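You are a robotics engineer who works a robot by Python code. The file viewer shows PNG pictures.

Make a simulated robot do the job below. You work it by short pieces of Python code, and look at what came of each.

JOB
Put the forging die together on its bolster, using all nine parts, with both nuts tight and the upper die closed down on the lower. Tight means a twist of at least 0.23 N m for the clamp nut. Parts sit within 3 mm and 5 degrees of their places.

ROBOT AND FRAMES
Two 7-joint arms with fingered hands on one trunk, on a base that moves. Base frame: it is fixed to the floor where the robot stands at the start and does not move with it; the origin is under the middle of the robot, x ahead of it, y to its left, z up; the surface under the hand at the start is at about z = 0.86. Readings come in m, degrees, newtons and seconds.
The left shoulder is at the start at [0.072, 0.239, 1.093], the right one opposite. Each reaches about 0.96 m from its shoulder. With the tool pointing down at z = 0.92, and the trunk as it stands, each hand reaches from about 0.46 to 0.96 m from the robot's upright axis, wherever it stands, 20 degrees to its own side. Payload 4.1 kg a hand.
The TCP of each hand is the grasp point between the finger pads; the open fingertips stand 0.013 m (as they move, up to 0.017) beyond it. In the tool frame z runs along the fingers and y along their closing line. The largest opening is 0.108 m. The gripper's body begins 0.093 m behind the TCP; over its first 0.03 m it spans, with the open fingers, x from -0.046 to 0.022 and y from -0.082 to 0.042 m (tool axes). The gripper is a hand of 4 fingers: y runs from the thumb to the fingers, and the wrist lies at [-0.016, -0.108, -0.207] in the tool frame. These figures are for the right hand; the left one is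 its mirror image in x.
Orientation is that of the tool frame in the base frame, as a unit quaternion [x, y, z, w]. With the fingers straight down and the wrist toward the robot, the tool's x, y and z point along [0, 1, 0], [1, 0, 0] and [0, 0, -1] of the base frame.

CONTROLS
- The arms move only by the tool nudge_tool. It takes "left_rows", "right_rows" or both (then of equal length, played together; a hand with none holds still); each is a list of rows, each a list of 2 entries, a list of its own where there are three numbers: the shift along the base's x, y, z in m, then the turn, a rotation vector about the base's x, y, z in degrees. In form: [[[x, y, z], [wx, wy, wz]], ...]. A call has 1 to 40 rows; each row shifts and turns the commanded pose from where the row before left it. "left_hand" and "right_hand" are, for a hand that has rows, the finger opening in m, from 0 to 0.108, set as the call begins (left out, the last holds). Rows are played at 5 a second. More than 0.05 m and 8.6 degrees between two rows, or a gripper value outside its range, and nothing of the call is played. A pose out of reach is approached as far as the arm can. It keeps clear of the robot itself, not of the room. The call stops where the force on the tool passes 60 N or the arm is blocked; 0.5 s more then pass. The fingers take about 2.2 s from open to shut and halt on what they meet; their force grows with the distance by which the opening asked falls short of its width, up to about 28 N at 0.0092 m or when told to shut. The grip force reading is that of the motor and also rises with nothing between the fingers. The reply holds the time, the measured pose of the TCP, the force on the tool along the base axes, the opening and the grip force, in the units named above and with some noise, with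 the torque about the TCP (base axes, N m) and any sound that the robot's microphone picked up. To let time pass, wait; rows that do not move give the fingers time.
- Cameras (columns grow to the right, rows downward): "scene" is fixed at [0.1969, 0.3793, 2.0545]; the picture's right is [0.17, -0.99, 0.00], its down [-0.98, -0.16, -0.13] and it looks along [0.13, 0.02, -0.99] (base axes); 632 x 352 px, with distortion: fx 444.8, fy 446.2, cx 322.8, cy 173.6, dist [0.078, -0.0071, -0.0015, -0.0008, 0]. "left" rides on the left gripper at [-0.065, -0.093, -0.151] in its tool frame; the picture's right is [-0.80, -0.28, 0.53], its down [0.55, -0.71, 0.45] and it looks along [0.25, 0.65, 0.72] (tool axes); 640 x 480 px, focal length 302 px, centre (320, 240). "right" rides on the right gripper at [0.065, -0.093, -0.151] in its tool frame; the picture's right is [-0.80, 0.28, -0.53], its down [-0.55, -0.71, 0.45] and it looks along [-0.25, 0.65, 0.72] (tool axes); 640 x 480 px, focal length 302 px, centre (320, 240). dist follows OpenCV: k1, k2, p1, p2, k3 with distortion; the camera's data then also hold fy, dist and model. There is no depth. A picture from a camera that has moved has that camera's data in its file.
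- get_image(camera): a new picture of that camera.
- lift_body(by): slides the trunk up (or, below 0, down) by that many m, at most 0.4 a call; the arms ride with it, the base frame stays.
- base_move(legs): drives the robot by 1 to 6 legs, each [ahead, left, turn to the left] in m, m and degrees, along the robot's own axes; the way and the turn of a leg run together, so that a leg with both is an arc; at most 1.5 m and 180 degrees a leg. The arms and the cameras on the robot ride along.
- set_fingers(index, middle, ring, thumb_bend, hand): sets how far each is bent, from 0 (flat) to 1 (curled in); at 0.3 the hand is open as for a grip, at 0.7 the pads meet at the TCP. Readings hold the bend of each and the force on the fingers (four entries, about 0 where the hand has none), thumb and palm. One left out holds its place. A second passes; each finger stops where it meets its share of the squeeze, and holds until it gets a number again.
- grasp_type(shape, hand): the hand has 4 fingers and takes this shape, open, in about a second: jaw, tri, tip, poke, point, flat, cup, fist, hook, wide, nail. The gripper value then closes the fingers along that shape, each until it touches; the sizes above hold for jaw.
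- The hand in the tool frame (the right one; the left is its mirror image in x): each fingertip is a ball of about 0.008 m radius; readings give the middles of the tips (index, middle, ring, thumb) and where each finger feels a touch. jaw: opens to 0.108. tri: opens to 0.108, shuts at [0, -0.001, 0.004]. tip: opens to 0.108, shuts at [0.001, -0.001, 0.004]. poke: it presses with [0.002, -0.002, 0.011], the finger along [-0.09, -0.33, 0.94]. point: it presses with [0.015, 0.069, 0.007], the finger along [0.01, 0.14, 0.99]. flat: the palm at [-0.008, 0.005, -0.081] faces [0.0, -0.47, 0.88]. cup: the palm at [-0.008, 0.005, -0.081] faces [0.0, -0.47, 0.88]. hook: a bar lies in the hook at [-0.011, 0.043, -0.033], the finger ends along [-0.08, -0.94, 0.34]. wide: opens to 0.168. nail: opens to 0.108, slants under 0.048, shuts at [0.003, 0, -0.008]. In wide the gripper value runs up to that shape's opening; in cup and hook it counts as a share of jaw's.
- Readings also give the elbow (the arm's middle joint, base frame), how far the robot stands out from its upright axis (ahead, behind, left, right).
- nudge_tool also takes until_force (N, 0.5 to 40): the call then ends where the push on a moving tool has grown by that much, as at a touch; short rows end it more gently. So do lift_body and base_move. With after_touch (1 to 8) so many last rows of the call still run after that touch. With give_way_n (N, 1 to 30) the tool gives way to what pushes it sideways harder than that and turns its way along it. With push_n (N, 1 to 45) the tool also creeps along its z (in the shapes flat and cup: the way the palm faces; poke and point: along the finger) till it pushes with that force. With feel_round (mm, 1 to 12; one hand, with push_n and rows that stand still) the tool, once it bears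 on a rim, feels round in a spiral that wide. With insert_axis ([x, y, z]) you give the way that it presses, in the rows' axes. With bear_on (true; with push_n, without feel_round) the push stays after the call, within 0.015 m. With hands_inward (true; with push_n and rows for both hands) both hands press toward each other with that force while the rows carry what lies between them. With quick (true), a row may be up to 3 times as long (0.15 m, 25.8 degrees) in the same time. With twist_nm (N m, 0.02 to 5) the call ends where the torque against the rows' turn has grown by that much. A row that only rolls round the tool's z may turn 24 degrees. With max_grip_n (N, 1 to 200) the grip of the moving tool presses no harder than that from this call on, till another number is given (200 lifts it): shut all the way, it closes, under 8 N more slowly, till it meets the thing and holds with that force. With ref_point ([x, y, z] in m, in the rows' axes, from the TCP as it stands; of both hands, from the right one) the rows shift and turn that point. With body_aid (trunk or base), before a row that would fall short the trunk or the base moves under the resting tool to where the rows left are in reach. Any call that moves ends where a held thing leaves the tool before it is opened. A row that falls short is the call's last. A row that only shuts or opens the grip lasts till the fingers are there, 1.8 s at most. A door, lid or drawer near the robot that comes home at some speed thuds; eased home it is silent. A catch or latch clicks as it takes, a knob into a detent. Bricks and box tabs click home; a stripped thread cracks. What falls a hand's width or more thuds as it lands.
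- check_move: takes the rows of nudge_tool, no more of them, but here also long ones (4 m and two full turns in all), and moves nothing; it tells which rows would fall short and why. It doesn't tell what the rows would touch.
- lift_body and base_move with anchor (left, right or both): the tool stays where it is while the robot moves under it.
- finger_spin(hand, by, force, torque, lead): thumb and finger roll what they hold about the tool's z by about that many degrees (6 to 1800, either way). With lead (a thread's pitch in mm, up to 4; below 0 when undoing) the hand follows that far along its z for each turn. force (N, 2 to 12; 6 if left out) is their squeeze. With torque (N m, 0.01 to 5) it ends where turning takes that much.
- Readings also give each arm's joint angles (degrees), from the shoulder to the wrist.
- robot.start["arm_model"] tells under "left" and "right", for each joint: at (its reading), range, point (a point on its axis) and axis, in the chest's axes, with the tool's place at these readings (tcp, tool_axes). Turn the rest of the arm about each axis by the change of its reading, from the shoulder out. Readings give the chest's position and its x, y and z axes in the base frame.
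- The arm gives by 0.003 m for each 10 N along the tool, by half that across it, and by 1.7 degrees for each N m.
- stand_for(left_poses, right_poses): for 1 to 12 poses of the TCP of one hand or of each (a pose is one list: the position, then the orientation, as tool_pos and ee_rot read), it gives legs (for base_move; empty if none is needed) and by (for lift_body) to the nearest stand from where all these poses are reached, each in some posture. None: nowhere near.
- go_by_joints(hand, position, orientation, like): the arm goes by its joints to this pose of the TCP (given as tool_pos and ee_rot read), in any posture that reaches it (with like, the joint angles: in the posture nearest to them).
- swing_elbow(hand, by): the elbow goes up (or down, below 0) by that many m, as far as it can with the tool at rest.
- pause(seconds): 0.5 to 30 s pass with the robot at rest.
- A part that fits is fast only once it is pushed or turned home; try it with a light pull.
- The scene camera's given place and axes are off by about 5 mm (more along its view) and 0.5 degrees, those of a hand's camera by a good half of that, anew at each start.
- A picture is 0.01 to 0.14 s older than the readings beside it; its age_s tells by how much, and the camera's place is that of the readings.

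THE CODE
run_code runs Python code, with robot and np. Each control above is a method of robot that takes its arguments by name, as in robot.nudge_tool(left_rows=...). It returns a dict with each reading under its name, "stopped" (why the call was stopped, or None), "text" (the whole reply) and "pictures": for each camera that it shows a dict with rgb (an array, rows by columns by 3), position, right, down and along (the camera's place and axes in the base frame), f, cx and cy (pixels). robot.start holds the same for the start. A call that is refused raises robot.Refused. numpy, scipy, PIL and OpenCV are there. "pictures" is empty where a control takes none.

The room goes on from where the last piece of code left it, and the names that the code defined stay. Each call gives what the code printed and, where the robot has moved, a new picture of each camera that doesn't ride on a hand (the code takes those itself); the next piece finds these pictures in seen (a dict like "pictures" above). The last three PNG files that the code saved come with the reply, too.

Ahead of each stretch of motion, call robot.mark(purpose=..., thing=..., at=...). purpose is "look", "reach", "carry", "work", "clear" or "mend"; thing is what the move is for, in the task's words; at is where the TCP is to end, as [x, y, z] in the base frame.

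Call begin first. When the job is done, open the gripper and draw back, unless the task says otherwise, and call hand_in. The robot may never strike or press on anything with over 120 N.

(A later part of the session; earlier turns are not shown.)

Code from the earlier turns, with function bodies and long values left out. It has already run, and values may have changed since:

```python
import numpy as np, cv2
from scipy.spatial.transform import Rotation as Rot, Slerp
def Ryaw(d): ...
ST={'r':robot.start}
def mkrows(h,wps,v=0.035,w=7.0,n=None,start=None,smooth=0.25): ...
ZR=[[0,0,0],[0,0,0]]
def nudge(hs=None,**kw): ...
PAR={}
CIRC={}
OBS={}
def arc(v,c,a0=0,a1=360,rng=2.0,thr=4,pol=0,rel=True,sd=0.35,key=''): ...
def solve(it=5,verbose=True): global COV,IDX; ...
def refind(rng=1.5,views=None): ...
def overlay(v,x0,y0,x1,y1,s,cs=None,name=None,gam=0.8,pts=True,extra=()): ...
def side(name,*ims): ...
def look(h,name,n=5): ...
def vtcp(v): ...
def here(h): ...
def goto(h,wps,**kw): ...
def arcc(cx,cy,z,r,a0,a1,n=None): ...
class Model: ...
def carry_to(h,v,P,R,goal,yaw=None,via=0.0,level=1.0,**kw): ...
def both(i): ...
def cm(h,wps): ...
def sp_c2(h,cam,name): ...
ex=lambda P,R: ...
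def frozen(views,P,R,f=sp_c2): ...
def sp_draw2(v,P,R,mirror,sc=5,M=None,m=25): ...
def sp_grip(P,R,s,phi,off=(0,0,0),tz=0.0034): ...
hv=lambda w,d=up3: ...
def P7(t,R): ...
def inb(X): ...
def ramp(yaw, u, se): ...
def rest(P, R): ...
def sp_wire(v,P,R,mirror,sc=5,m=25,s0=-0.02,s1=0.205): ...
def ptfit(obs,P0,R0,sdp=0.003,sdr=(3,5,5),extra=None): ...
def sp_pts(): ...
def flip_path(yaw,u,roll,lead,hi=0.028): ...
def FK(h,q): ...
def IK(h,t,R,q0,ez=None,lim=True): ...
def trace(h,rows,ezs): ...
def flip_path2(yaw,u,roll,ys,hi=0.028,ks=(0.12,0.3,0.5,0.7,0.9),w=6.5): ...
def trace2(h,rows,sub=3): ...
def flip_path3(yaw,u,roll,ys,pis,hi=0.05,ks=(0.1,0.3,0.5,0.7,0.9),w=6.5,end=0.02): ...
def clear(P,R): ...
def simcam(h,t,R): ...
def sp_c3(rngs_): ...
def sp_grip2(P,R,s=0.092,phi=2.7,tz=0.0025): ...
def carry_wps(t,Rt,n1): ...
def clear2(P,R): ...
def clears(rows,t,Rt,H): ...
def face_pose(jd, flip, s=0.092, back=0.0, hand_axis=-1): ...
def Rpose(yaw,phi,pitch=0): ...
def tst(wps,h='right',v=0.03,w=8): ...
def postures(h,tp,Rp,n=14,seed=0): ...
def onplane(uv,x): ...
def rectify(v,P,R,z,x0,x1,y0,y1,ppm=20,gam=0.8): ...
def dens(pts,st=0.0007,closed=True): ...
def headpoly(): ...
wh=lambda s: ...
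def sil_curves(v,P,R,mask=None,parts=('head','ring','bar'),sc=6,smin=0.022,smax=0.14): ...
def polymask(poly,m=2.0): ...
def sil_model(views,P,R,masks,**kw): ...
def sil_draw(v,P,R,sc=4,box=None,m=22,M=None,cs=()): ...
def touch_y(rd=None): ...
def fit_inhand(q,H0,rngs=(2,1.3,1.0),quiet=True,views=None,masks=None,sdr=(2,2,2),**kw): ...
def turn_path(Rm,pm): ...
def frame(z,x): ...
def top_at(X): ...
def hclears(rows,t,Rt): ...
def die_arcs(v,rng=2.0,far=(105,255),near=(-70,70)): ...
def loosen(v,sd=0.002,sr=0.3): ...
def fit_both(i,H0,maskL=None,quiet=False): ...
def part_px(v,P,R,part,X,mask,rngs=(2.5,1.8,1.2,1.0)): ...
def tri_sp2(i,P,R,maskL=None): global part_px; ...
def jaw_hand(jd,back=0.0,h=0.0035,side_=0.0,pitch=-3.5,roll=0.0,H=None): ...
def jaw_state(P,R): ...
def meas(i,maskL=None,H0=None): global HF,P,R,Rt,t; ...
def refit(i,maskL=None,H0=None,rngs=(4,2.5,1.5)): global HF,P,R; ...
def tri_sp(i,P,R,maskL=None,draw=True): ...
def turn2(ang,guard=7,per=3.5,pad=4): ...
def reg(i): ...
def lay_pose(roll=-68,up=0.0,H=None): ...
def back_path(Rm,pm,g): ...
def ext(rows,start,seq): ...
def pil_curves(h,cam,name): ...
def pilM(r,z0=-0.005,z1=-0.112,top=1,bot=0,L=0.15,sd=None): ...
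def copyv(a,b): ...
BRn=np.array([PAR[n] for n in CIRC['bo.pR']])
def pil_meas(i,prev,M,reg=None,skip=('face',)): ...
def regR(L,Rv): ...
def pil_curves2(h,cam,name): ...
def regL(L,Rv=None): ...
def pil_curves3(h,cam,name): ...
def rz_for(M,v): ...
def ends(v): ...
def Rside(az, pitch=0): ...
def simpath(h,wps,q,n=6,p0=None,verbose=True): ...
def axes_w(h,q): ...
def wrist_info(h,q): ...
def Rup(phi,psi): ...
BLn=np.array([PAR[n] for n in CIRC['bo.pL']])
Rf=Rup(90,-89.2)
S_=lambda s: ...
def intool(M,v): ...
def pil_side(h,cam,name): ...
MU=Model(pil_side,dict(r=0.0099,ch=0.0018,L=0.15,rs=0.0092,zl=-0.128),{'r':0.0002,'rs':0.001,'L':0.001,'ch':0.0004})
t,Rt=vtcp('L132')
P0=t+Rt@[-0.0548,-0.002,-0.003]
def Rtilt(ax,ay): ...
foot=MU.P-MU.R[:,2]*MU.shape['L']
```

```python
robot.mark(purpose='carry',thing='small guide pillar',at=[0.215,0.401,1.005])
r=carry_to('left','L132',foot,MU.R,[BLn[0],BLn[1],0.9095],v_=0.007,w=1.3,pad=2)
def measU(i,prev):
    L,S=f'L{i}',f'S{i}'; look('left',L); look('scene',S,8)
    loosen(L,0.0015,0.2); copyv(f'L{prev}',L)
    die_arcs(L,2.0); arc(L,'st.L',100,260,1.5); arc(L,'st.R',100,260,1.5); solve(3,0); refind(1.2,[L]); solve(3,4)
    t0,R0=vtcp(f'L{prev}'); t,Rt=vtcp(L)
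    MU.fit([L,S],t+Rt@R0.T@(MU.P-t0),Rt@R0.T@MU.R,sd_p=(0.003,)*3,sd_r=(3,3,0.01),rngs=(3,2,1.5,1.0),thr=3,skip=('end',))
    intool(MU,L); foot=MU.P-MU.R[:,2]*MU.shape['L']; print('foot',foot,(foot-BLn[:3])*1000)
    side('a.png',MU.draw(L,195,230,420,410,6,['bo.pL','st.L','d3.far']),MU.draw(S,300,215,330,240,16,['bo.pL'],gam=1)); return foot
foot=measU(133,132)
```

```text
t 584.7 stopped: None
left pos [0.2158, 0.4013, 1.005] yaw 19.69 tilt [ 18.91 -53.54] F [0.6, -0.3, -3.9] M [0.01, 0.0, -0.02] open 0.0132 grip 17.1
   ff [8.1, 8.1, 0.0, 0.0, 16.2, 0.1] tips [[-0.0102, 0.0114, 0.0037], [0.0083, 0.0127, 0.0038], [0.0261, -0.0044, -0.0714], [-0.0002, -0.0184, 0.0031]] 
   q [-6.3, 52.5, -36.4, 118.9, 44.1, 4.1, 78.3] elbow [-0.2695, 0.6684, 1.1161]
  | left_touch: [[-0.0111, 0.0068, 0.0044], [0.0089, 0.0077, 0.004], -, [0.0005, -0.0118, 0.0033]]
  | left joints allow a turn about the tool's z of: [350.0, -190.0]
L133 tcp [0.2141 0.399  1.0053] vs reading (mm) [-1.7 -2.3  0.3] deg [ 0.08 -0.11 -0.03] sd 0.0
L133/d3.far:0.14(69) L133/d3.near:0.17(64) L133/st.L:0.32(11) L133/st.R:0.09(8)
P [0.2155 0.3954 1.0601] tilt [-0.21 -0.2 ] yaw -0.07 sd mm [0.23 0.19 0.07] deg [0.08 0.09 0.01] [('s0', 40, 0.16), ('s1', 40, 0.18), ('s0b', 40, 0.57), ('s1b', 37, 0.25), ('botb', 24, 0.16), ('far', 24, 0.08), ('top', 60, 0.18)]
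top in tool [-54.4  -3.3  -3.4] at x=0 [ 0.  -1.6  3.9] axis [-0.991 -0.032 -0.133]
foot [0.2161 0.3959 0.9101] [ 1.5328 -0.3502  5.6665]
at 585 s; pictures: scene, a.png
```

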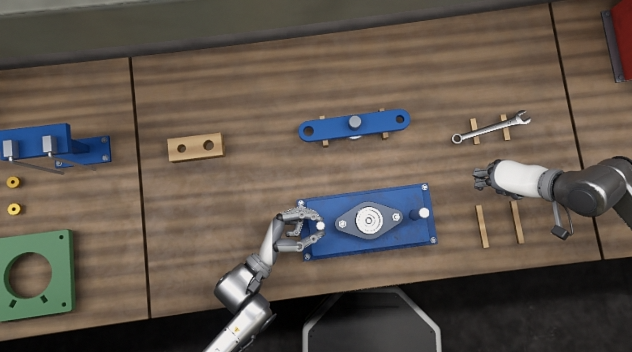

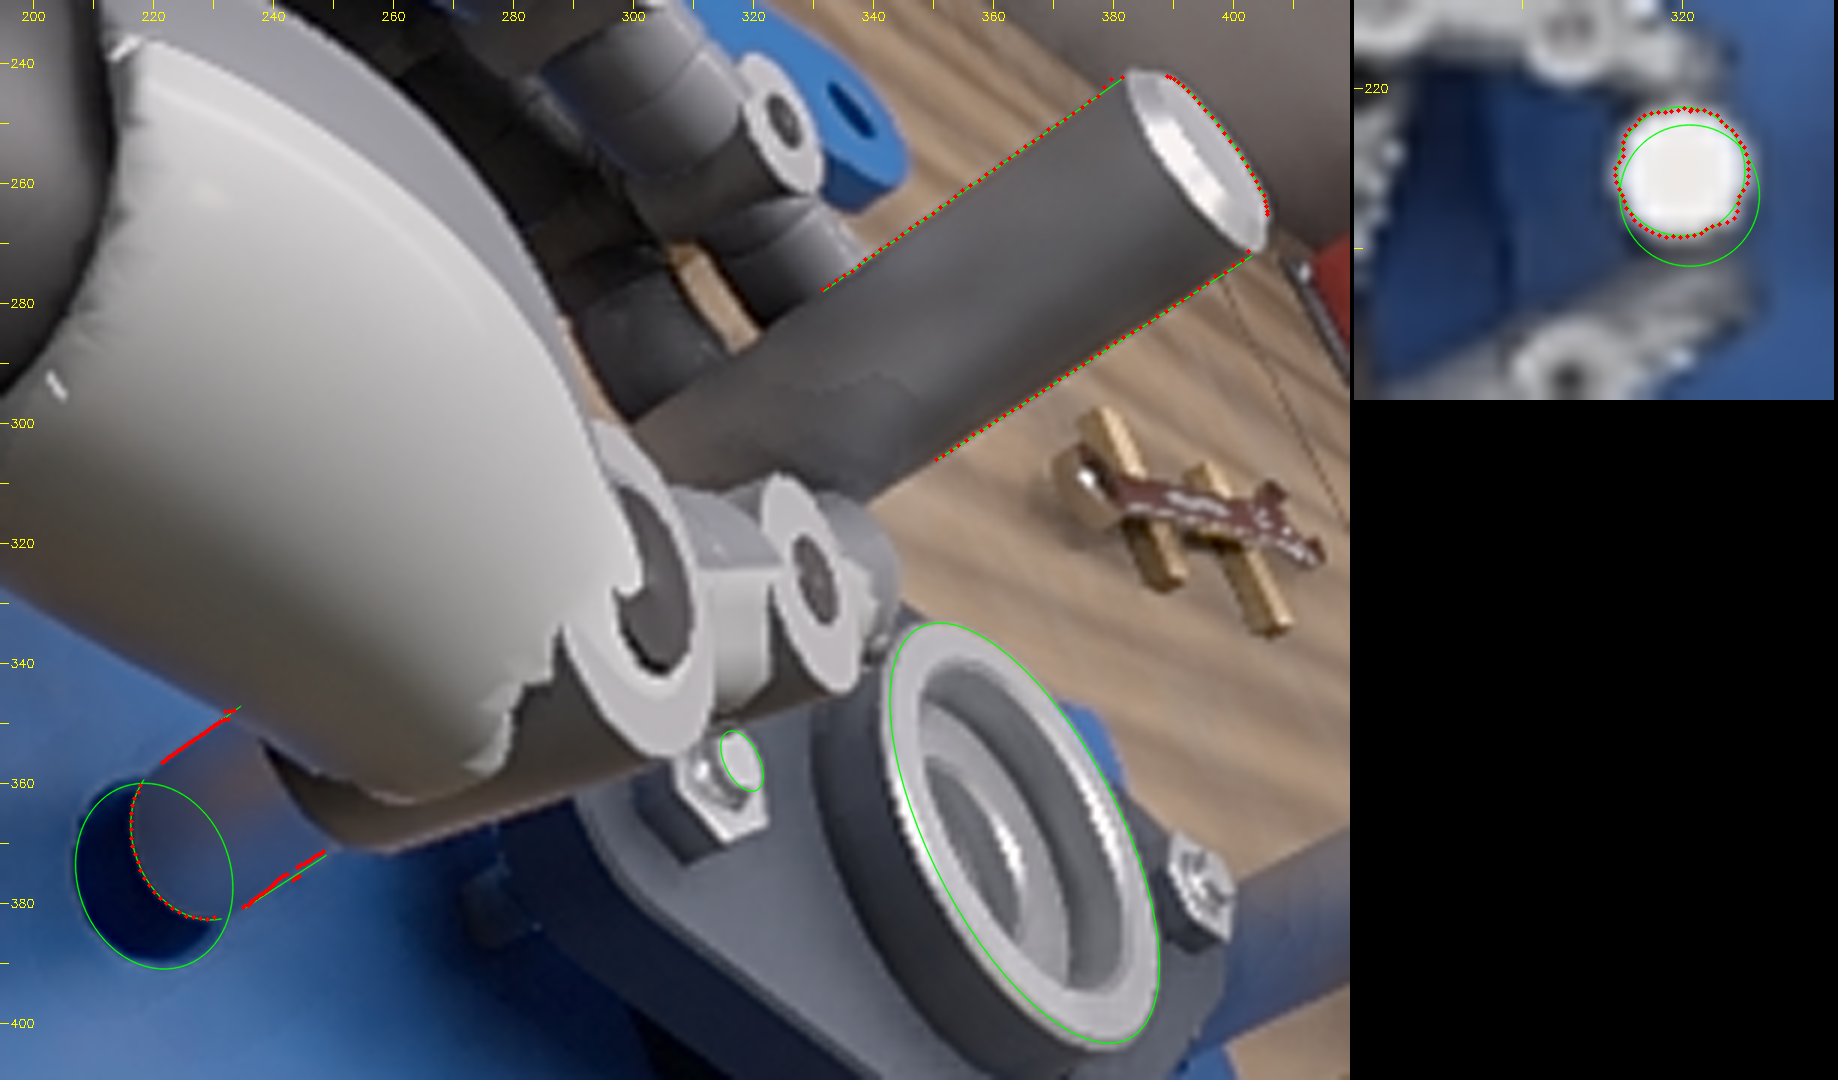

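```python
robot.mark(purpose='carry',thing='small guide pillar',at=[0.2148,0.4015,0.968])
rows=[[[-0.0007,0.0002,-0.0015],[0,0,0]],[[-0.0003,0.0002,-0.002],[0,0,0]]]+[[[0,0,-0.002],[0,0,0]]]*2+[[[0,0,-0.004],[0,0,0]]]*6+[[[0,0,-0.002],[0,0,0]]]*6
r=nudge(left_rows=rows,until_force=5.5); wrist_info('left',np.array(r['left_joint angles']))
look('left','L134'); look('scene','S134',8)
loosen('L134',0.0015,0.2); copyv('L133','L134'); die_arcs('L134',2.0,far=(170,255),near=(-10,70)); arc('L134','st.R',100,260,1.5); solve(3,3)
side('a.png',overlay('L134',140,200,440,420,5,['bo.pL','st.L','st.R','d3.far'],gam=0.7))
```

```text
t 588.5 stopped: stopped in row 16 (left hand): the force on the tool changed by as much as was asked; the commanded pose now lies on the row's line, as far along as the tool got
left pos [0.2152, 0.4018, 0.9688] yaw 19.69 tilt [ 18.91 -53.54] F [0.2, 0.1, 0.2] M [-0.02, -0.01, 0.05] open 0.0132 grip 17.3
   ff [8.3, 8.3, 0.1, 0.0, 16.4, 0.0] tips [[-0.0102, 0.0114, 0.0037], [0.0083, 0.0127, 0.0038], [0.0261, -0.0044, -0.0714], [-0.0002, -0.0184, 0.0031]] 
   q [-3.9, 52.4, -42.3, 112.8, 44.3, 10.5, 77.2] elbow [-0.2541, 0.6663, 1.118]
  | left_touch: [[-0.0094, 0.0071, 0.0033], [0.0091, 0.0082, 0.0042], -, [-0.0003, -0.0123, 0.0032]]
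  | left joints allow a turn about the tool's z of: [350.0, -190.0]
  | stopped in row 16 (left hand): the force on the tool changed by as much as was asked; the commanded pose now lies on the row's line, as far along as the tool got
[ -4.  52. -42. 113.  44.  10.  77.] j6 axis [-0.52 -0.84  0.16] wrist [0.041 0.559 0.985] fork [-0.011  0.475  1.001] cap [0.062 0.592 0.979] elbow [-0.255  0.665  1.119]
L134 tcp [0.2133 0.4007 0.9669] vs reading (mm) [-1.9 -1.1 -1.9] deg [0.1  0.   0.01] sd 0.0
L134/d3.far:1.03(41) L134/d3.near:0.14(38) L134/st.R:0.18(8)
at 588 s; pictures: scene, a.png
```

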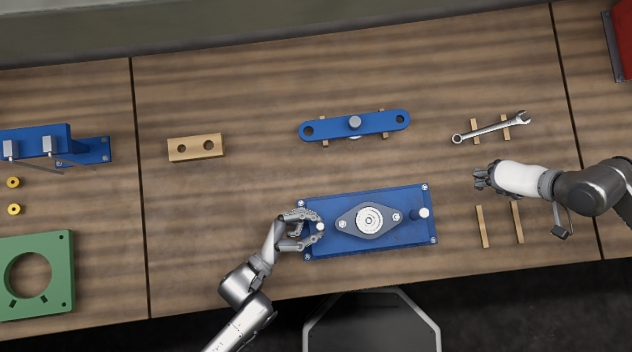

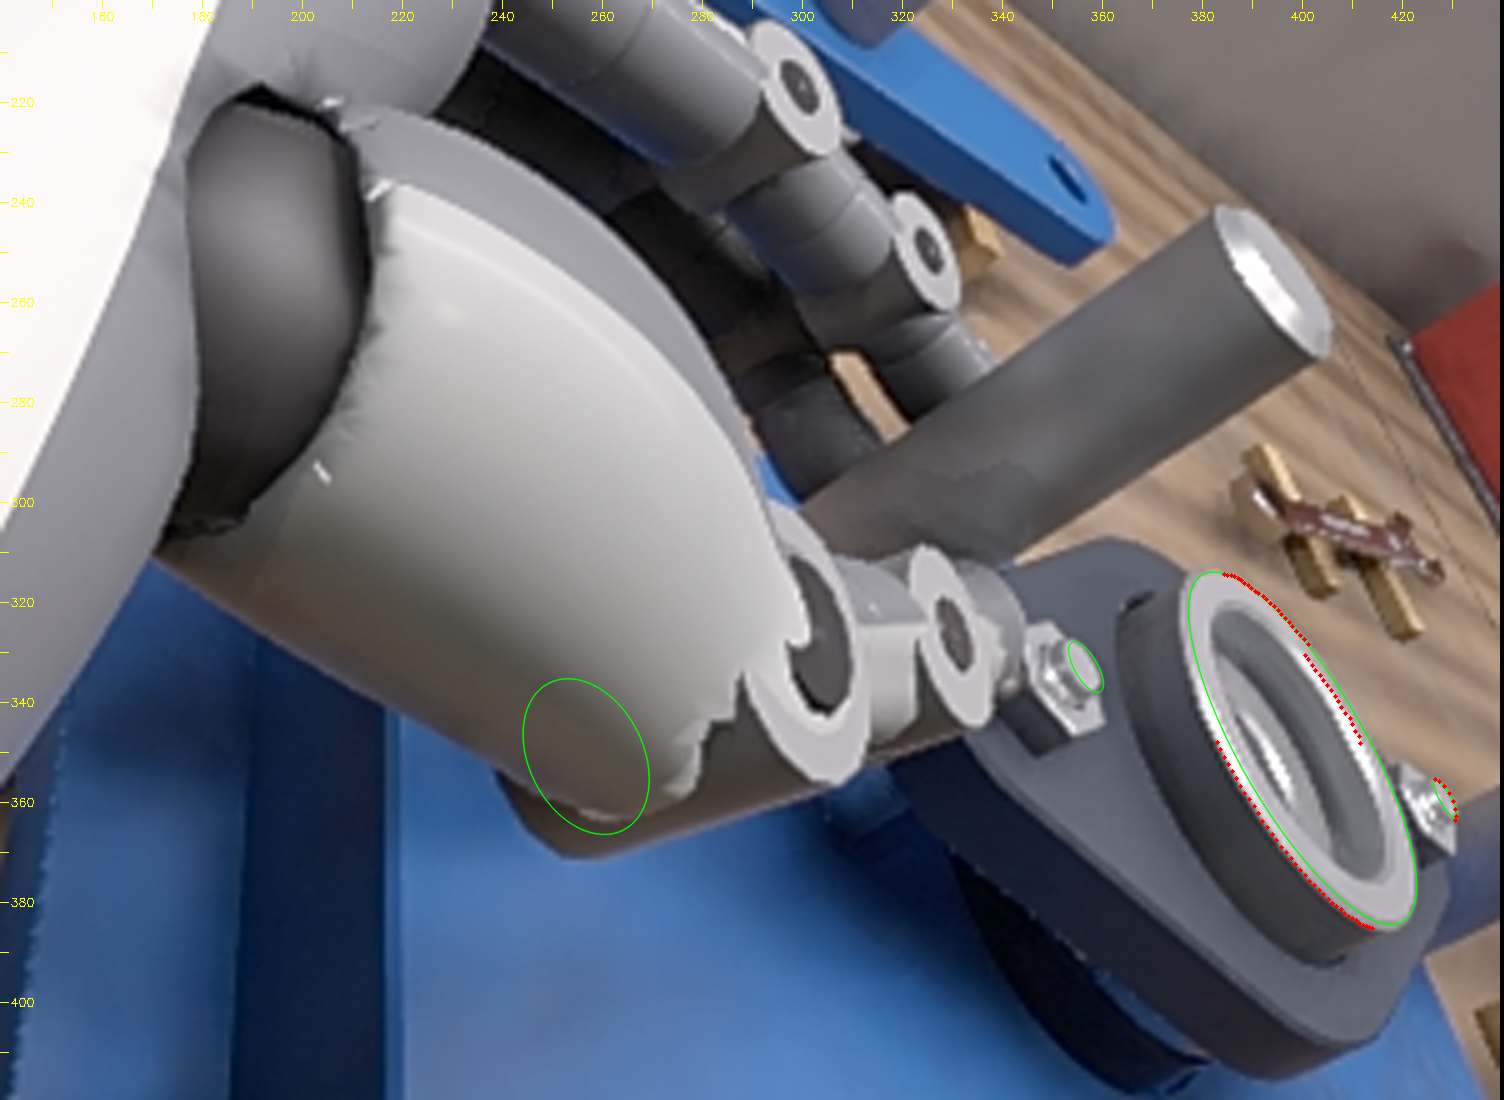

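```python
KN=np.array([PAR[n] for n in CIRC['up.knob']]); HL=np.array([PAR[n] for n in CIRC['up.hL']]); HR=np.array([PAR[n] for n in CIRC['up.hR']]); print(KN,HL,HR,np.linalg.norm(HL[:2]-HR[:2]),np.linalg.norm(BLn[:2]-BRn[:2]),np.degrees(np.arctan2(*(HL-HR)[1::-1]))-90,np.degrees(np.arctan2(*(BLn-BRn)[1::-1]))-90)
C0=(BLn[:3]+BRn[:3])/2; print(C0)
t,Rt=here('left'); q0=np.array(ST['r']['left_joint angles'])
for y0 in (17,35):
    print('=== pick yaw',y0)
    sl=Slerp([0,1],Rot.from_matrix([Rt,Ryaw(y0)]))
    wR=[(t-0.04*Rf[:,2]+[0,0,0.02],Rt),(np.array([0.27,0.47,1.07]),S_(0.4)),(np.array([0.46,0.37,1.02]),S_(1)),(np.r_[KN[:2],0.926],Ryaw(y0))]
    wT=[(np.r_[KN[:2],0.94],Ryaw(y0-45*k)) for k in range(5)]
    wP=[(np.r_[KN[:2]-[0.05,0.015],1.03],Ryaw(y0-180)),(np.r_[C0[:2],1.07],Ryaw(y0-180)),(np.r_[C0[:2],1.01],Ryaw(y0-180))]
    q=simpath('left',wR+wT+wP,q0); cm('left',wR+wT+wP)
```

```text
[0.4879 0.3539 0.948  0.016 ] [0.4532 0.4684 0.9117 0.0123] [0.5225 0.2391 0.9117 0.0101] 0.2395116707684126 0.23971089416566435 16.818885734995902 16.779775339622446
[0.2492 0.2815 0.9045]
=== pick yaw 17
[ -4.  60. -43. 114.  45.  15.  81.] err 0.0 elbow [-0.26  0.7   1.16] wrist [0.03 0.6  1.  ] [0.08 0.57 1.  ]
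[  8.  67. -32. 127.  38. -30.  87.] err 0.0 elbow [-0.2   0.73  1.21] wrist [0.11 0.59 1.19] [0.16 0.57 1.16]
[ 54.  35. -62.  94.  28. -79.  76.] err 0.0 elbow [0.09 0.58 1.21] wrist [0.35 0.35 1.23] [0.38 0.36 1.18]
[ 52.  26. -67.  77.  23. -66.  76.] err 0.0 elbow [0.1  0.53 1.17] wrist [0.38 0.34 1.13] [0.41 0.35 1.09]
[ 53.  27. -66.  78.  24. -68.  76.] err 0.0 elbow [0.1  0.53 1.18] wrist [0.38 0.34 1.15] [0.41 0.35 1.1 ]
[ 59.  36. -75.  78.  55. -39.  26.] err 0.0 elbow [0.11 0.58 1.23] wrist [0.4  0.42 1.15] [0.43 0.4  1.1 ]
[ 64.  26. -62.  51. 102. -59. -60.] err 0.0 elbow [0.15 0.52 1.24] wrist [0.47 0.46 1.15] [0.48 0.43 1.1 ]
[  71.   11.  -47.   21.   91.  -84. -112.] err 21.5 elbow [0.18 0.41 1.27] wrist [0.51 0.44 1.16] [0.5  0.41 1.11]
[  75.    7.  -66.   21.   90.  -91. -148.] err 38.4 elbow [0.18 0.37 1.27] wrist [0.51 0.37 1.17] [0.5  0.36 1.12]
[  80.    7.  -58.   21.   91. -111. -143.] err 7.5 elbow [0.19 0.37 1.31] wrist [0.53 0.36 1.24] [0.5  0.35 1.2 ]
[ 113.   25. -126.   92.  164.  -63. -134.] err 0.0 elbow [0.17 0.42 1.53] wrist [0.36 0.3  1.28] [0.33 0.29 1.23]
[ 107.   22. -128.   88.  162.  -60. -135.] err 0.0 elbow [0.19 0.41 1.49] wrist [0.36 0.3  1.22] [0.33 0.29 1.17]
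left left hand would fall short: row 8, 9, 10 (row 8: the arm is stretched; short by 0.001 m and 29.0 degrees; another posture of the arm reaches the last pose; with body_aid the robot looks for a place from which the rows are in reach)
left fingertips at the last pose, as now bent (base frame): [[0.234, 0.286, 1.004], [0.239, 0.268, 1.004], [0.261, 0.255, 1.079], [0.266, 0.285, 1.005]] 

=== pick yaw 35
[ -4.  60. -43. 114.  45.  15.  81.] err 0.0 elbow [-0.26  0.7   1.16] wrist [0.03 0.6  1.  ] [0.08 0.57 1.  ]
[  5.  61. -27. 129.  33. -40.  93.] err 0.0 elbow [-0.21  0.71  1.18] wrist [0.11 0.58 1.2 ] [0.15 0.56 1.17]
[ 54.  29. -59.  90.  23. -91.  88.] err 0.0 elbow [0.11 0.54 1.19] wrist [0.36 0.32 1.23] [0.39 0.34 1.18]
[ 52.  21. -65.  72.  19. -78.  89.] err 0.0 elbow [0.11 0.49 1.16] wrist [0.39 0.31 1.13] [0.42 0.32 1.09]
[ 53.  22. -64.  74.  20. -80.  89.] err 0.0 elbow [0.11 0.5  1.17] wrist [0.39 0.31 1.15] [0.42 0.32 1.1 ]
[ 55.  33. -70.  80.  37. -50.  50.] err 0.0 elbow [0.1  0.57 1.2 ] wrist [0.38 0.39 1.15] [0.42 0.38 1.1 ]
[ 62.  33. -69.  67.  90. -44. -29.] err 0.0 elbow [0.13 0.56 1.24] wrist [0.44 0.45 1.15] [0.46 0.42 1.1 ]
[ 70.  12. -43.  21.  91. -80. -98.] err 9.5 elbow [0.18 0.42 1.26] wrist [0.5  0.45 1.15] [0.5  0.42 1.11]
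[  73.    9.  -57.   21.   91.  -89. -133.] err 34.2 elbow [0.18 0.39 1.27] wrist [0.51 0.4  1.17] [0.5  0.38 1.12]
[  78.    9.  -49.   21.   91. -108. -128.] err 2.8 elbow [0.19 0.38 1.31] wrist [0.53 0.39 1.24] [0.5  0.37 1.19]
[ 110.   32. -123.   95.  164.  -56. -120.] err 0.0 elbow [0.17 0.47 1.53] wrist [0.35 0.33 1.28] [0.32 0.31 1.23]
[ 104.   28. -124.   92.  162.  -53. -121.] err 0.0 elbow [0.18 0.46 1.48] wrist [0.35 0.33 1.22] [0.32 0.31 1.17]
left left hand would fall short: row 8, 9, 10 (row 8: the arm is stretched; short by 0.001 m and 12.0 degrees; another posture of the arm reaches the last pose; with body_aid the robot looks for a place from which the rows are in reach)
left fingertips at the last pose, as now bent (base frame): [[0.233, 0.281, 1.004], [0.243, 0.265, 1.004], [0.268, 0.26, 1.079], [0.264, 0.29, 1.005]]
at 588 s; pictures: scene
```

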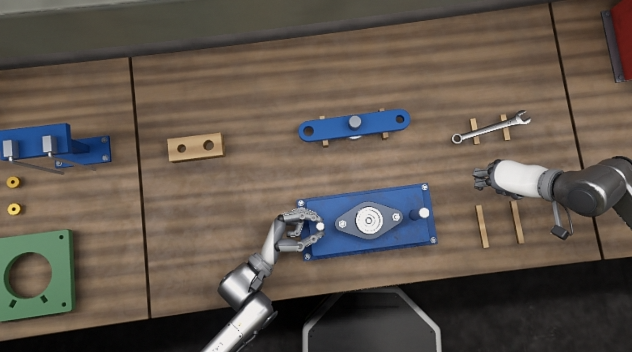

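```python
uu=np.array([np.cos(np.radians(16.8)),np.sin(np.radians(16.8)),0])
def at_u(du,z): return np.r_[C0[:2]+uu[:2]*du,z]
print(at_u(0.25,0.94))
for y0 in (50,60):
    print('=== pick yaw',y0)
    sl=Slerp([0,1],Rot.from_matrix([Rt,Ryaw(y0)]))
    wR=[(t-0.04*Rf[:,2]+[0,0,0.02],Rt),(np.array([0.27,0.47,1.07]),S_(0.4)),(np.array([0.46,0.37,1.02]),S_(1)),(np.r_[KN[:2],0.926],Ryaw(y0))]
    wT=[(np.r_[KN[:2],0.94],Ryaw(y0)),(at_u(0.245,0.96),Ryaw(y0-50)),(at_u(0.23,0.98),Ryaw(y0-100)),(at_u(0.20,1.0),Ryaw(y0-140)),(at_u(0.15,1.04),Ryaw(y0-170)),(at_u(0.08,1.07),Ryaw(y0-180))]
    wP=[(at_u(0,1.07),Ryaw(y0-180)),(at_u(0,1.01),Ryaw(y0-180))]
    q=simpath('left',wR+wT+wP,q0); cm('left',wR+wT+wP); wrist_info('left',q)
```

```text
[0.4885 0.3538 0.94  ]
=== pick yaw 50
[ -4.  60. -43. 114.  45.  15.  81.] err 0.0 elbow [-0.26  0.7   1.16] wrist [0.03 0.6  1.  ] [0.08 0.57 1.  ]
[  4.  57. -25. 131.  29. -48.  97.] err 0.0 elbow [-0.21  0.7   1.15] wrist [0.1  0.56 1.2 ] [0.14 0.55 1.17]
[  54.   23.  -57.   85.   21. -101.   98.] err 0.0 elbow [0.12 0.51 1.18] wrist [0.38 0.3  1.23] [0.4  0.32 1.18]
[ 54.  16. -63.  66.  19. -86. 100.] err 0.0 elbow [0.12 0.46 1.16] wrist [0.41 0.28 1.13] [0.43 0.31 1.09]
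[ 54.  17. -62.  68.  19. -88.  99.] err 0.0 elbow [0.12 0.47 1.17] wrist [0.41 0.28 1.15] [0.43 0.31 1.1 ]
[ 54.  33. -68.  84.  31. -59.  61.] err 0.0 elbow [0.1  0.56 1.2 ] wrist [0.38 0.37 1.17] [0.41 0.37 1.12]
[ 62.  39. -71.  81.  80. -43. -10.] err 0.0 elbow [0.11 0.59 1.26] wrist [0.41 0.44 1.19] [0.43 0.42 1.14]
[ 65.  34. -62.  67. 105. -68. -64.] err 0.0 elbow [0.14 0.56 1.27] wrist [0.46 0.45 1.21] [0.46 0.41 1.16]
[ 69.  33. -61.  70. 111. -86. -84.] err 0.0 elbow [0.15 0.55 1.29] wrist [0.46 0.41 1.25] [0.44 0.38 1.2 ]
[ 68.  39. -61.  89. 113. -87. -79.] err 0.0 elbow [0.13 0.58 1.3 ] wrist [0.41 0.38 1.28] [0.39 0.35 1.23]
[ 65.  44. -62. 108. 112. -80. -68.] err 0.0 elbow [0.11 0.61 1.29] wrist [0.33 0.35 1.28] [0.31 0.33 1.23]
[ 61.  41. -65. 104. 107. -77. -72.] err 0.0 elbow [0.1  0.61 1.26] wrist [0.33 0.35 1.22] [0.31 0.33 1.17]
left every row is in reach
left fingertips at the last pose, as now bent (base frame): [[0.233, 0.277, 1.004], [0.247, 0.264, 1.004], [0.272, 0.266, 1.079], [0.26, 0.294, 1.005]] 

[ 61.  41. -65. 104. 107. -77. -72.] j6 axis [-0.72 -0.39  0.57] wrist [0.331 0.354 1.217] fork [0.259 0.315 1.274] cap [0.36  0.369 1.194] elbow [0.101 0.605 1.262]
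=== pick yaw 60
[ -4.  60. -43. 114.  45.  15.  81.] err 0.0 elbow [-0.26  0.7   1.16] wrist [0.03 0.6  1.  ] [0.08 0.57 1.  ]
[  4.  54. -24. 132.  27. -53. 101.] err 0.0 elbow [-0.21  0.69  1.14] wrist [0.1  0.55 1.21] [0.14 0.54 1.17]
[  55.   20.  -56.   80.   20. -106.  104.] err 0.0 elbow [0.12 0.49 1.18] wrist [0.39 0.28 1.23] [0.41 0.31 1.18]
[ 55.  12. -62.  60.  19. -91. 106.] err 0.0 elbow [0.13 0.44 1.16] wrist [0.42 0.27 1.13] [0.44 0.3  1.09]
[ 55.  13. -61.  62.  19. -93. 106.] err 0.0 elbow [0.13 0.44 1.17] wrist [0.42 0.27 1.15] [0.44 0.3  1.1 ]
[ 53.  30. -66.  83.  27. -66.  70.] err 0.0 elbow [0.1  0.55 1.19] wrist [0.37 0.35 1.17] [0.41 0.36 1.12]
[ 61.  40. -72.  85.  67. -41.   9.] err 0.0 elbow [0.11 0.6  1.26] wrist [0.4  0.43 1.19] [0.42 0.41 1.14]
[ 64.  37. -63.  74. 102. -60. -51.] err 0.0 elbow [0.12 0.58 1.27] wrist [0.44 0.45 1.21] [0.44 0.42 1.16]
[ 68.  36. -61.  75. 110. -79. -74.] err 0.0 elbow [0.14 0.57 1.29] wrist [0.45 0.42 1.25] [0.43 0.39 1.2 ]
[ 67.  41. -61.  92. 112. -80. -71.] err 0.0 elbow [0.12 0.6  1.3 ] wrist [0.39 0.39 1.28] [0.38 0.36 1.23]
[ 64.  47. -62. 111. 109. -73. -60.] err 0.0 elbow [0.09 0.63 1.3 ] wrist [0.32 0.37 1.28] [0.3  0.34 1.23]
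[ 60.  44. -66. 108. 104. -71. -63.] err 0.0 elbow [0.09 0.62 1.26] wrist [0.32 0.37 1.22] [0.3  0.34 1.17]
left every row is in reach
left fingertips at the last pose, as now bent (base frame): [[0.234, 0.275, 1.004], [0.25, 0.264, 1.004], [0.274, 0.27, 1.079], [0.258, 0.296, 1.005]] 

[ 60.  44. -66. 108. 104. -71. -63.] j6 axis [-0.75 -0.39  0.54] wrist [0.317 0.367 1.217] fork [0.243 0.328 1.271] cap [0.347 0.383 1.195] elbow [0.089 0.62  1.265]
at 588 s; pictures: scene
```

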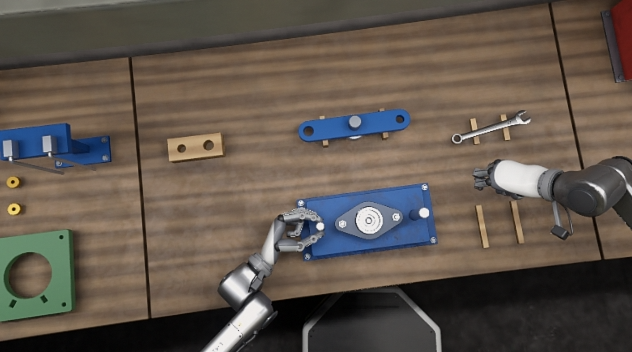

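```python
def segd(a,b,c,d):
    s=np.linspace(0,1,25)[:,None]; A=a+(b-a)*s; B=c+(d-c)*s; return np.linalg.norm(A[:,None]-B[None],axis=2).min()
PILS=[(np.r_[BLn[:2],0.9],np.r_[BLn[:2],1.023]),(np.r_[BRn[:2],0.9],np.r_[BRn[:2],1.023])]
def arm_clear(h,q):
    p,R,pts=FK(h,q); A=axes_w(h,q); sx=1 if h=='left' else -1; L=lambda v:p+R@(np.array(v)*[sx,1,1])
    caps=[('fore',pts[4],pts[5]+0.065*A[5],0.04),('fork',pts[5]+0.1*A[5],pts[5]-0.04*A[5],0.042),('hand',pts[6],L([0.01,0,-0.1]),0.045),('fing',L([0,0.03,0.004]),L([0.01,0.045,-0.06]),0.022),('thumb',L([0,-0.03,0.004]),L([0,-0.05,-0.07]),0.018),('cam',L([-0.065,-0.093,-0.151]),L([-0.03,-0.09,-0.19]),0.03),('elb',pts[3],pts[4],0.06)]
    return min((round(segd(a,b,*P_)-r_-0.0125,3),n,k) for n,a,b,r_ in caps for k,P_ in enumerate(PILS))
def sweep(h,rows,t,Rt,q,plate=None):
    p_,R_=t.copy(),Rt.copy(); o=[]
    for a,b in rows:
        p_=p_+a; R_=Rot.from_rotvec(np.radians(b)).as_matrix()@R_; q,e,el=IK(h,p_,R_,q); x=arm_clear(h,q)
        if plate is not None:
            a_,b_=[p_+R_@v for v in plate]; x=x+(round(min(segd(a_,b_,*P_) for P_ in PILS)-0.0125,3),round(a_[2],3))
        o.append(x)
    print(o); return q,p_,R_
y0=52; sl=Slerp([0,1],Rot.from_matrix([Rt,Ryaw(y0)]))
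back=t-0.04*Rf[:,2]+[0,0,0.015]
wR=[(np.array([0.25,0.49,1.06]),S_(0.35)),(np.array([0.44,0.39,1.04]),S_(0.95)),(np.r_[KN[:2],0.975],Ryaw(y0))]
rows=mkrows('left',wR,v=0.03,w=7,start=(back,Rt)); print(len(rows))
q,p_,R_=sweep('left',[[back-t,[0,0,0]]]+rows+[[[0,0,-0.049],[0,0,0]]],t,Rt,q0)
wT=[(np.r_[KN[:2],0.945],Ryaw(y0)),(at_u(0.245,0.965),Ryaw(y0-50)),(at_u(0.23,0.985),Ryaw(y0-100)),(at_u(0.205,1.005),Ryaw(y0-140)),(at_u(0.16,1.045),Ryaw(y0-172)),(at_u(0.08,1.07),Ryaw(y0-180)),(at_u(0,1.068),Ryaw(y0-180))]
rowsT=mkrows('left',wT,v=0.02,w=6.5,start=(p_,R_)); print(len(rowsT))
plate=[R_.T@(np.r_[H[:2],0.897]-p_) for H in (HL,HR)]
sweep('left',rowsT,p_,R_,q,plate);
```

```text
18
[(np.float64(0.017), 'fing', 0), (np.float64(0.019), 'fing', 0), (np.float64(0.018), 'thumb', 0), (np.float64(0.019), 'thumb', 0), (np.float64(0.025), 'thumb', 0), (np.float64(0.036), 'thumb', 0), (np.float64(0.044), 'thumb', 0), (np.float64(0.049), 'thumb', 0), (np.float64(0.055), 'thumb', 0), (np.float64(0.07), 'thumb', 0), (np.float64(0.089), 'thumb', 0), (np.float64(0.111), 'thumb', 0), (np.float64(0.117), 'fore', 0), (np.float64(0.109), 'elb', 0), (np.float64(0.092), 'elb', 0), (np.float64(0.078), 'elb', 0), (np.float64(0.068), 'elb', 0), (np.float64(0.063), 'elb', 0), (np.float64(0.062), 'elb', 0), (np.float64(0.035), 'elb', 0)]
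44
[(np.float64(0.035), 'elb', 0, np.float64(0.237), np.float64(0.898)), (np.float64(0.037), 'elb', 0, np.float64(0.237), np.float64(0.902)), (np.float64(0.041), 'elb', 0, np.float64(0.237), np.float64(0.908)), (np.float64(0.044), 'elb', 0, np.float64(0.236), np.float64(0.914)), (np.float64(0.047), 'elb', 0, np.float64(0.228), np.float64(0.918)), (np.float64(0.05), 'elb', 0, np.float64(0.219), np.float64(0.919)), (np.float64(0.055), 'elb', 0, np.float64(0.207), np.float64(0.921)), (np.float64(0.063), 'elb', 0, np.float64(0.195), np.float64(0.924)), (np.float64(0.07), 'fore', 0, np.float64(0.182), np.float64(0.926)), (np.float64(0.073), 'fore', 0, np.float64(0.17), np.float64(0.929)), (np.float64(0.078), 'fore', 0, np.float64(0.16), np.float64(0.932)), (np.float64(0.083), 'fore', 0, np.float64(0.151), np.float64(0.934)), (np.float64(0.089), 'fore', 0, np.float64(0.144), np.float64(0.937)), (np.float64(0.095), 'fore', 0, np.float64(0.139), np.float64(0.939)), (np.float64(0.099), 'fork', 0, np.float64(0.136), np.float64(0.942)), (np.float64(0.104), 'fork', 0, np.float64(0.137), np.float64(0.944)), (np.float64(0.111), 'fork', 0, np.float64(0.14), np.float64(0.947)), (np.float64(0.122), 'fork', 0, np.float64(0.145), np.float64(0.95)), (np.float64(0.136), 'fork', 0, np.float64(0.152), np.float64(0.952)), (np.float64(0.142), 'cam', 0, np.float64(0.141), np.float64(0.955)), (np.float64(0.142), 'cam', 0, np.float64(0.132), np.float64(0.958)), (np.float64(0.144), 'cam', 0, np.float64(0.124), np.float64(0.961)), (np.float64(0.147), 'cam', 0, np.float64(0.118), np.float64(0.964)), (np.float64(0.152), 'cam', 0, np.float64(0.115), np.float64(0.967)), (np.float64(0.158), 'cam', 0, np.float64(0.114), np.float64(0.97)), (np.float64(0.165), 'cam', 0, np.float64(0.116), np.float64(0.974)),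 (np.float64(0.172), 'cam', 0, np.float64(0.118), np.float64(0.978)), (np.float64(0.168), 'fing', 1, np.float64(0.119), np.float64(0.986)), (np.float64(0.158), 'fing', 1, np.float64(0.121), np.float64(0.994)), (np.float64(0.149), 'fing', 1, np.float64(0.124), np.float64(1.002)), (np.float64(0.141), 'fing', 1, np.float64(0.128), np.float64(1.01)), (np.float64(0.132), 'fing', 1, np.float64(0.127), np.float64(1.017)), (np.float64(0.119), 'fing', 1, np.float64(0.112), np.float64(1.023)), (np.float64(0.107), 'fing', 1, np.float64(0.097), np.float64(1.029)), (np.float64(0.097), 'fing', 1, np.float64(0.083), np.float64(1.035)), (np.float64(0.089), 'fing', 1, np.float64(0.069), np.float64(1.04)), (np.float64(0.082), 'fing', 1, np.float64(0.051), np.float64(1.041)), (np.float64(0.078), 'fing', 1, np.float64(0.036), np.float64(1.04)), (np.float64(0.076), 'fing', 1, np.float64(0.023), np.float64(1.04)), (np.float64(0.076), 'fing', 1, np.float64(0.013), np.float64(1.039)), (np.float64(0.077), 'fing', 1, np.float64(0.007), np.float64(1.039)), (np.float64(0.078), 'fing', 1, np.float64(0.004), np.float64(1.039)), (np.float64(0.078), 'fing', 1, np.float64(0.004), np.float64(1.039)), (np.float64(0.079), 'fing', 1, np.float64(0.004), np.float64(1.039))]
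at 588 s; pictures: none, as the robot has not moved
```

```python
robot.mark(purpose='clear',thing='small guide pillar',at=back.round(3).tolist())
bk=-Rf[:,2]
r=nudge(left_rows=[ZR,ZR]+[[(bk*d+[0,0,z]).tolist(),[0,0,0]] for d,z in ((0.003,0),(0.009,0.002),(0.014,0.005),(0.016,0.009))],left_hand=0.052)
robot.mark(purpose='reach',thing='upper die',at=[0.488,0.353,0.926])
r=goto('left',wR,v=0.03,w=7,pad=1)
q=np.array(r['left_joint angles']); wrist_info('left',q); print(arm_clear('left',q))
both(135); look('scene','S135',8)
side('a.png',overlay('L135',0,0,640,480,2,['up.knob','up.hL','up.hR'],gam=0.8,pts=False))
```

```text
t 591.6 stopped: None
left pos [0.2009, 0.4405, 0.9831] yaw 19.68 tilt [ 18.89 -53.53] F [-0.2, -0.6, 0.5] M [0.01, 0.02, -0.03] open 0.0507 grip 0.1
   ff [0.1, 0.0, 0.0, 0.0, 0.0, 0.0] tips [[-0.0105, 0.0339, 0.0048], [0.0101, 0.033, 0.0045], [0.0268, -0.008, -0.0598], [0.003, -0.0335, 0.0029]] 
   q [-4.2, 59.8, -43.4, 113.6, 45.3, 15.9, 80.6] elbow [-0.2626, 0.6958, 1.1571]
  | left joints allow a turn about the tool's z of: [350.0, -190.0]
t 596.3 stopped: None
left pos [0.4879, 0.3547, 0.9751] yaw 51.72 tilt [ 0.07 -0.15] F [0.0, -0.1, -0.4] M [0.02, 0.03, 0.0] open 0.0508 grip 0.1
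   ff [0.0, 0.1, 0.0, 0.0, 0.0, 0.0] tips [[-0.0105, 0.0339, 0.0048], [0.0101, 0.033, 0.0045], [0.0268, -0.008, -0.0598], [0.003, -0.0335, 0.0029]] 
   q [54.6, 17.5, -58.5, 72.6, 18.4, -94.6, 98.6] elbow [0.1217, 0.4731, 1.1706]
  | left joints allow a turn about the tool's z of: [140.0, -50.0]
   miss mm [-0.5  0.5  0.4]
[ 55.  18. -58.  73.  18. -95.  99.] j6 axis [-0.6  -0.53 -0.6 ] wrist [0.406 0.276 1.185] fork [0.346 0.223 1.125] cap [0.43  0.297 1.209] elbow [0.126 0.468 1.172]
(np.float64(0.056), 'elb', 0)
L135 tcp [0.4867 0.3539 0.9758] vs reading (mm) [-1.2 -0.8  0.7] deg [0.13 0.07 0.15] sd 0.0
R135 tcp [0.3715 0.0186 0.9995] vs reading (mm) [1.5 0.4 0.4] deg [0.08 0.12 0.04] sd 0.0
at 596 s; pictures: scene, a.png
```

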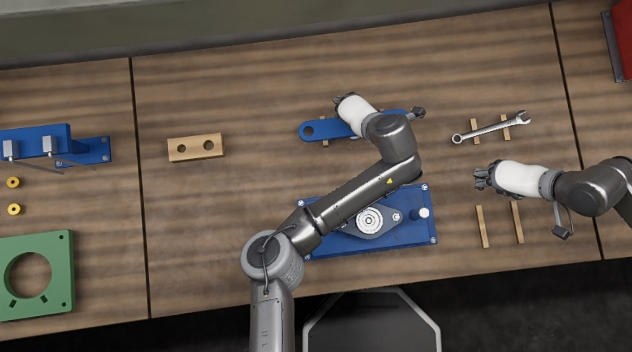

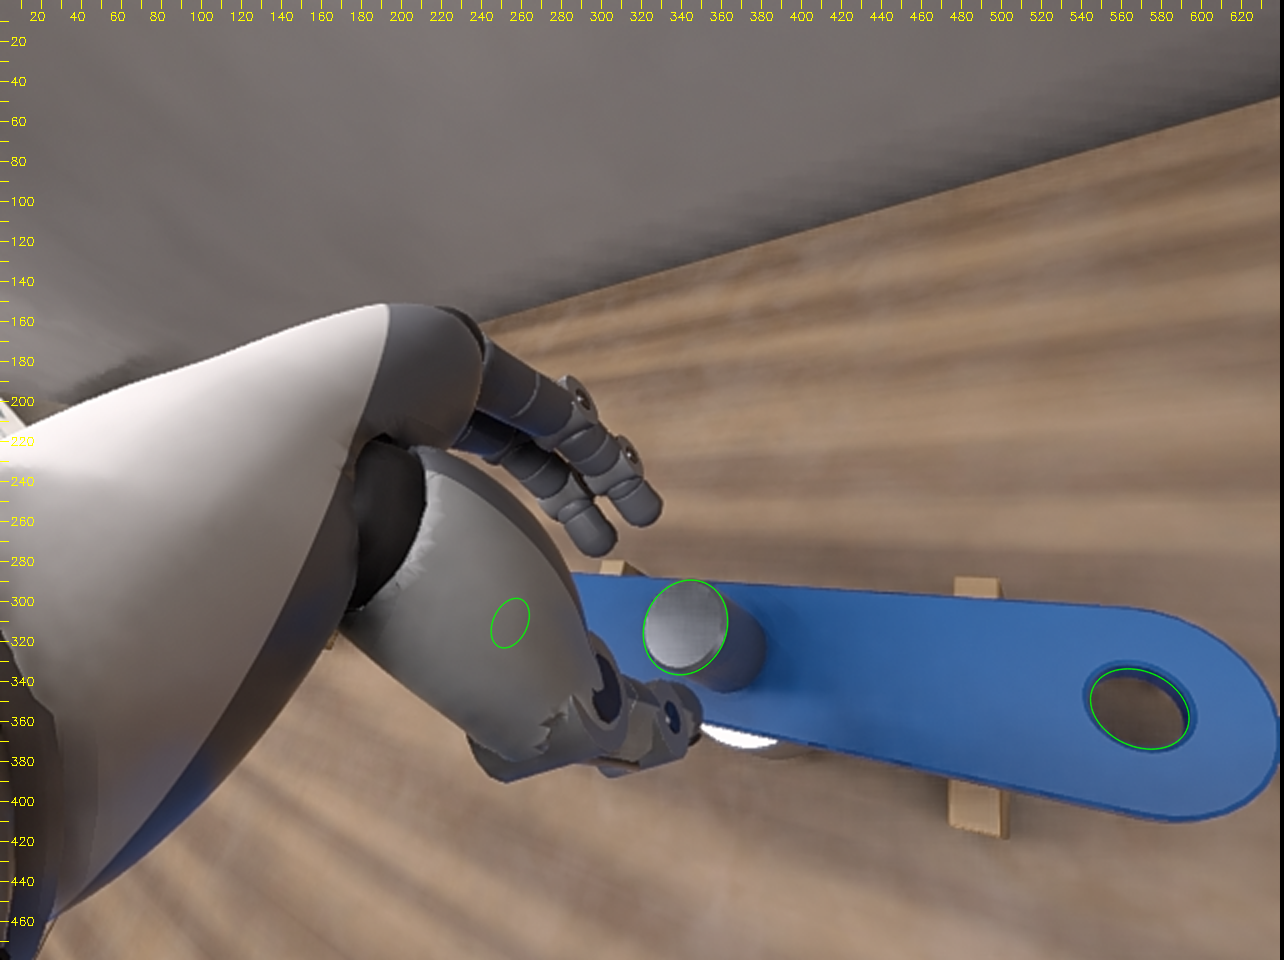

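```python
side('a.png',overlay('L135',520,290,640,420,8,[],gam=0.7,pts=False),overlay('L135',310,275,410,390,8,[],gam=0.7,pts=False))
side('b.png',overlay('R135',310,60,420,260,6,['up.knob','up.hL','up.hR'],gam=0.7,pts=False),overlay('R111',310,60,420,260,6,[],gam=0.7,pts=False))
side('c.png',overlay('R135',100,0,400,200,5,[],gam=0.7,pts=False))
```

```text
at 596 s; pictures: a.png, b.png, c.png
```

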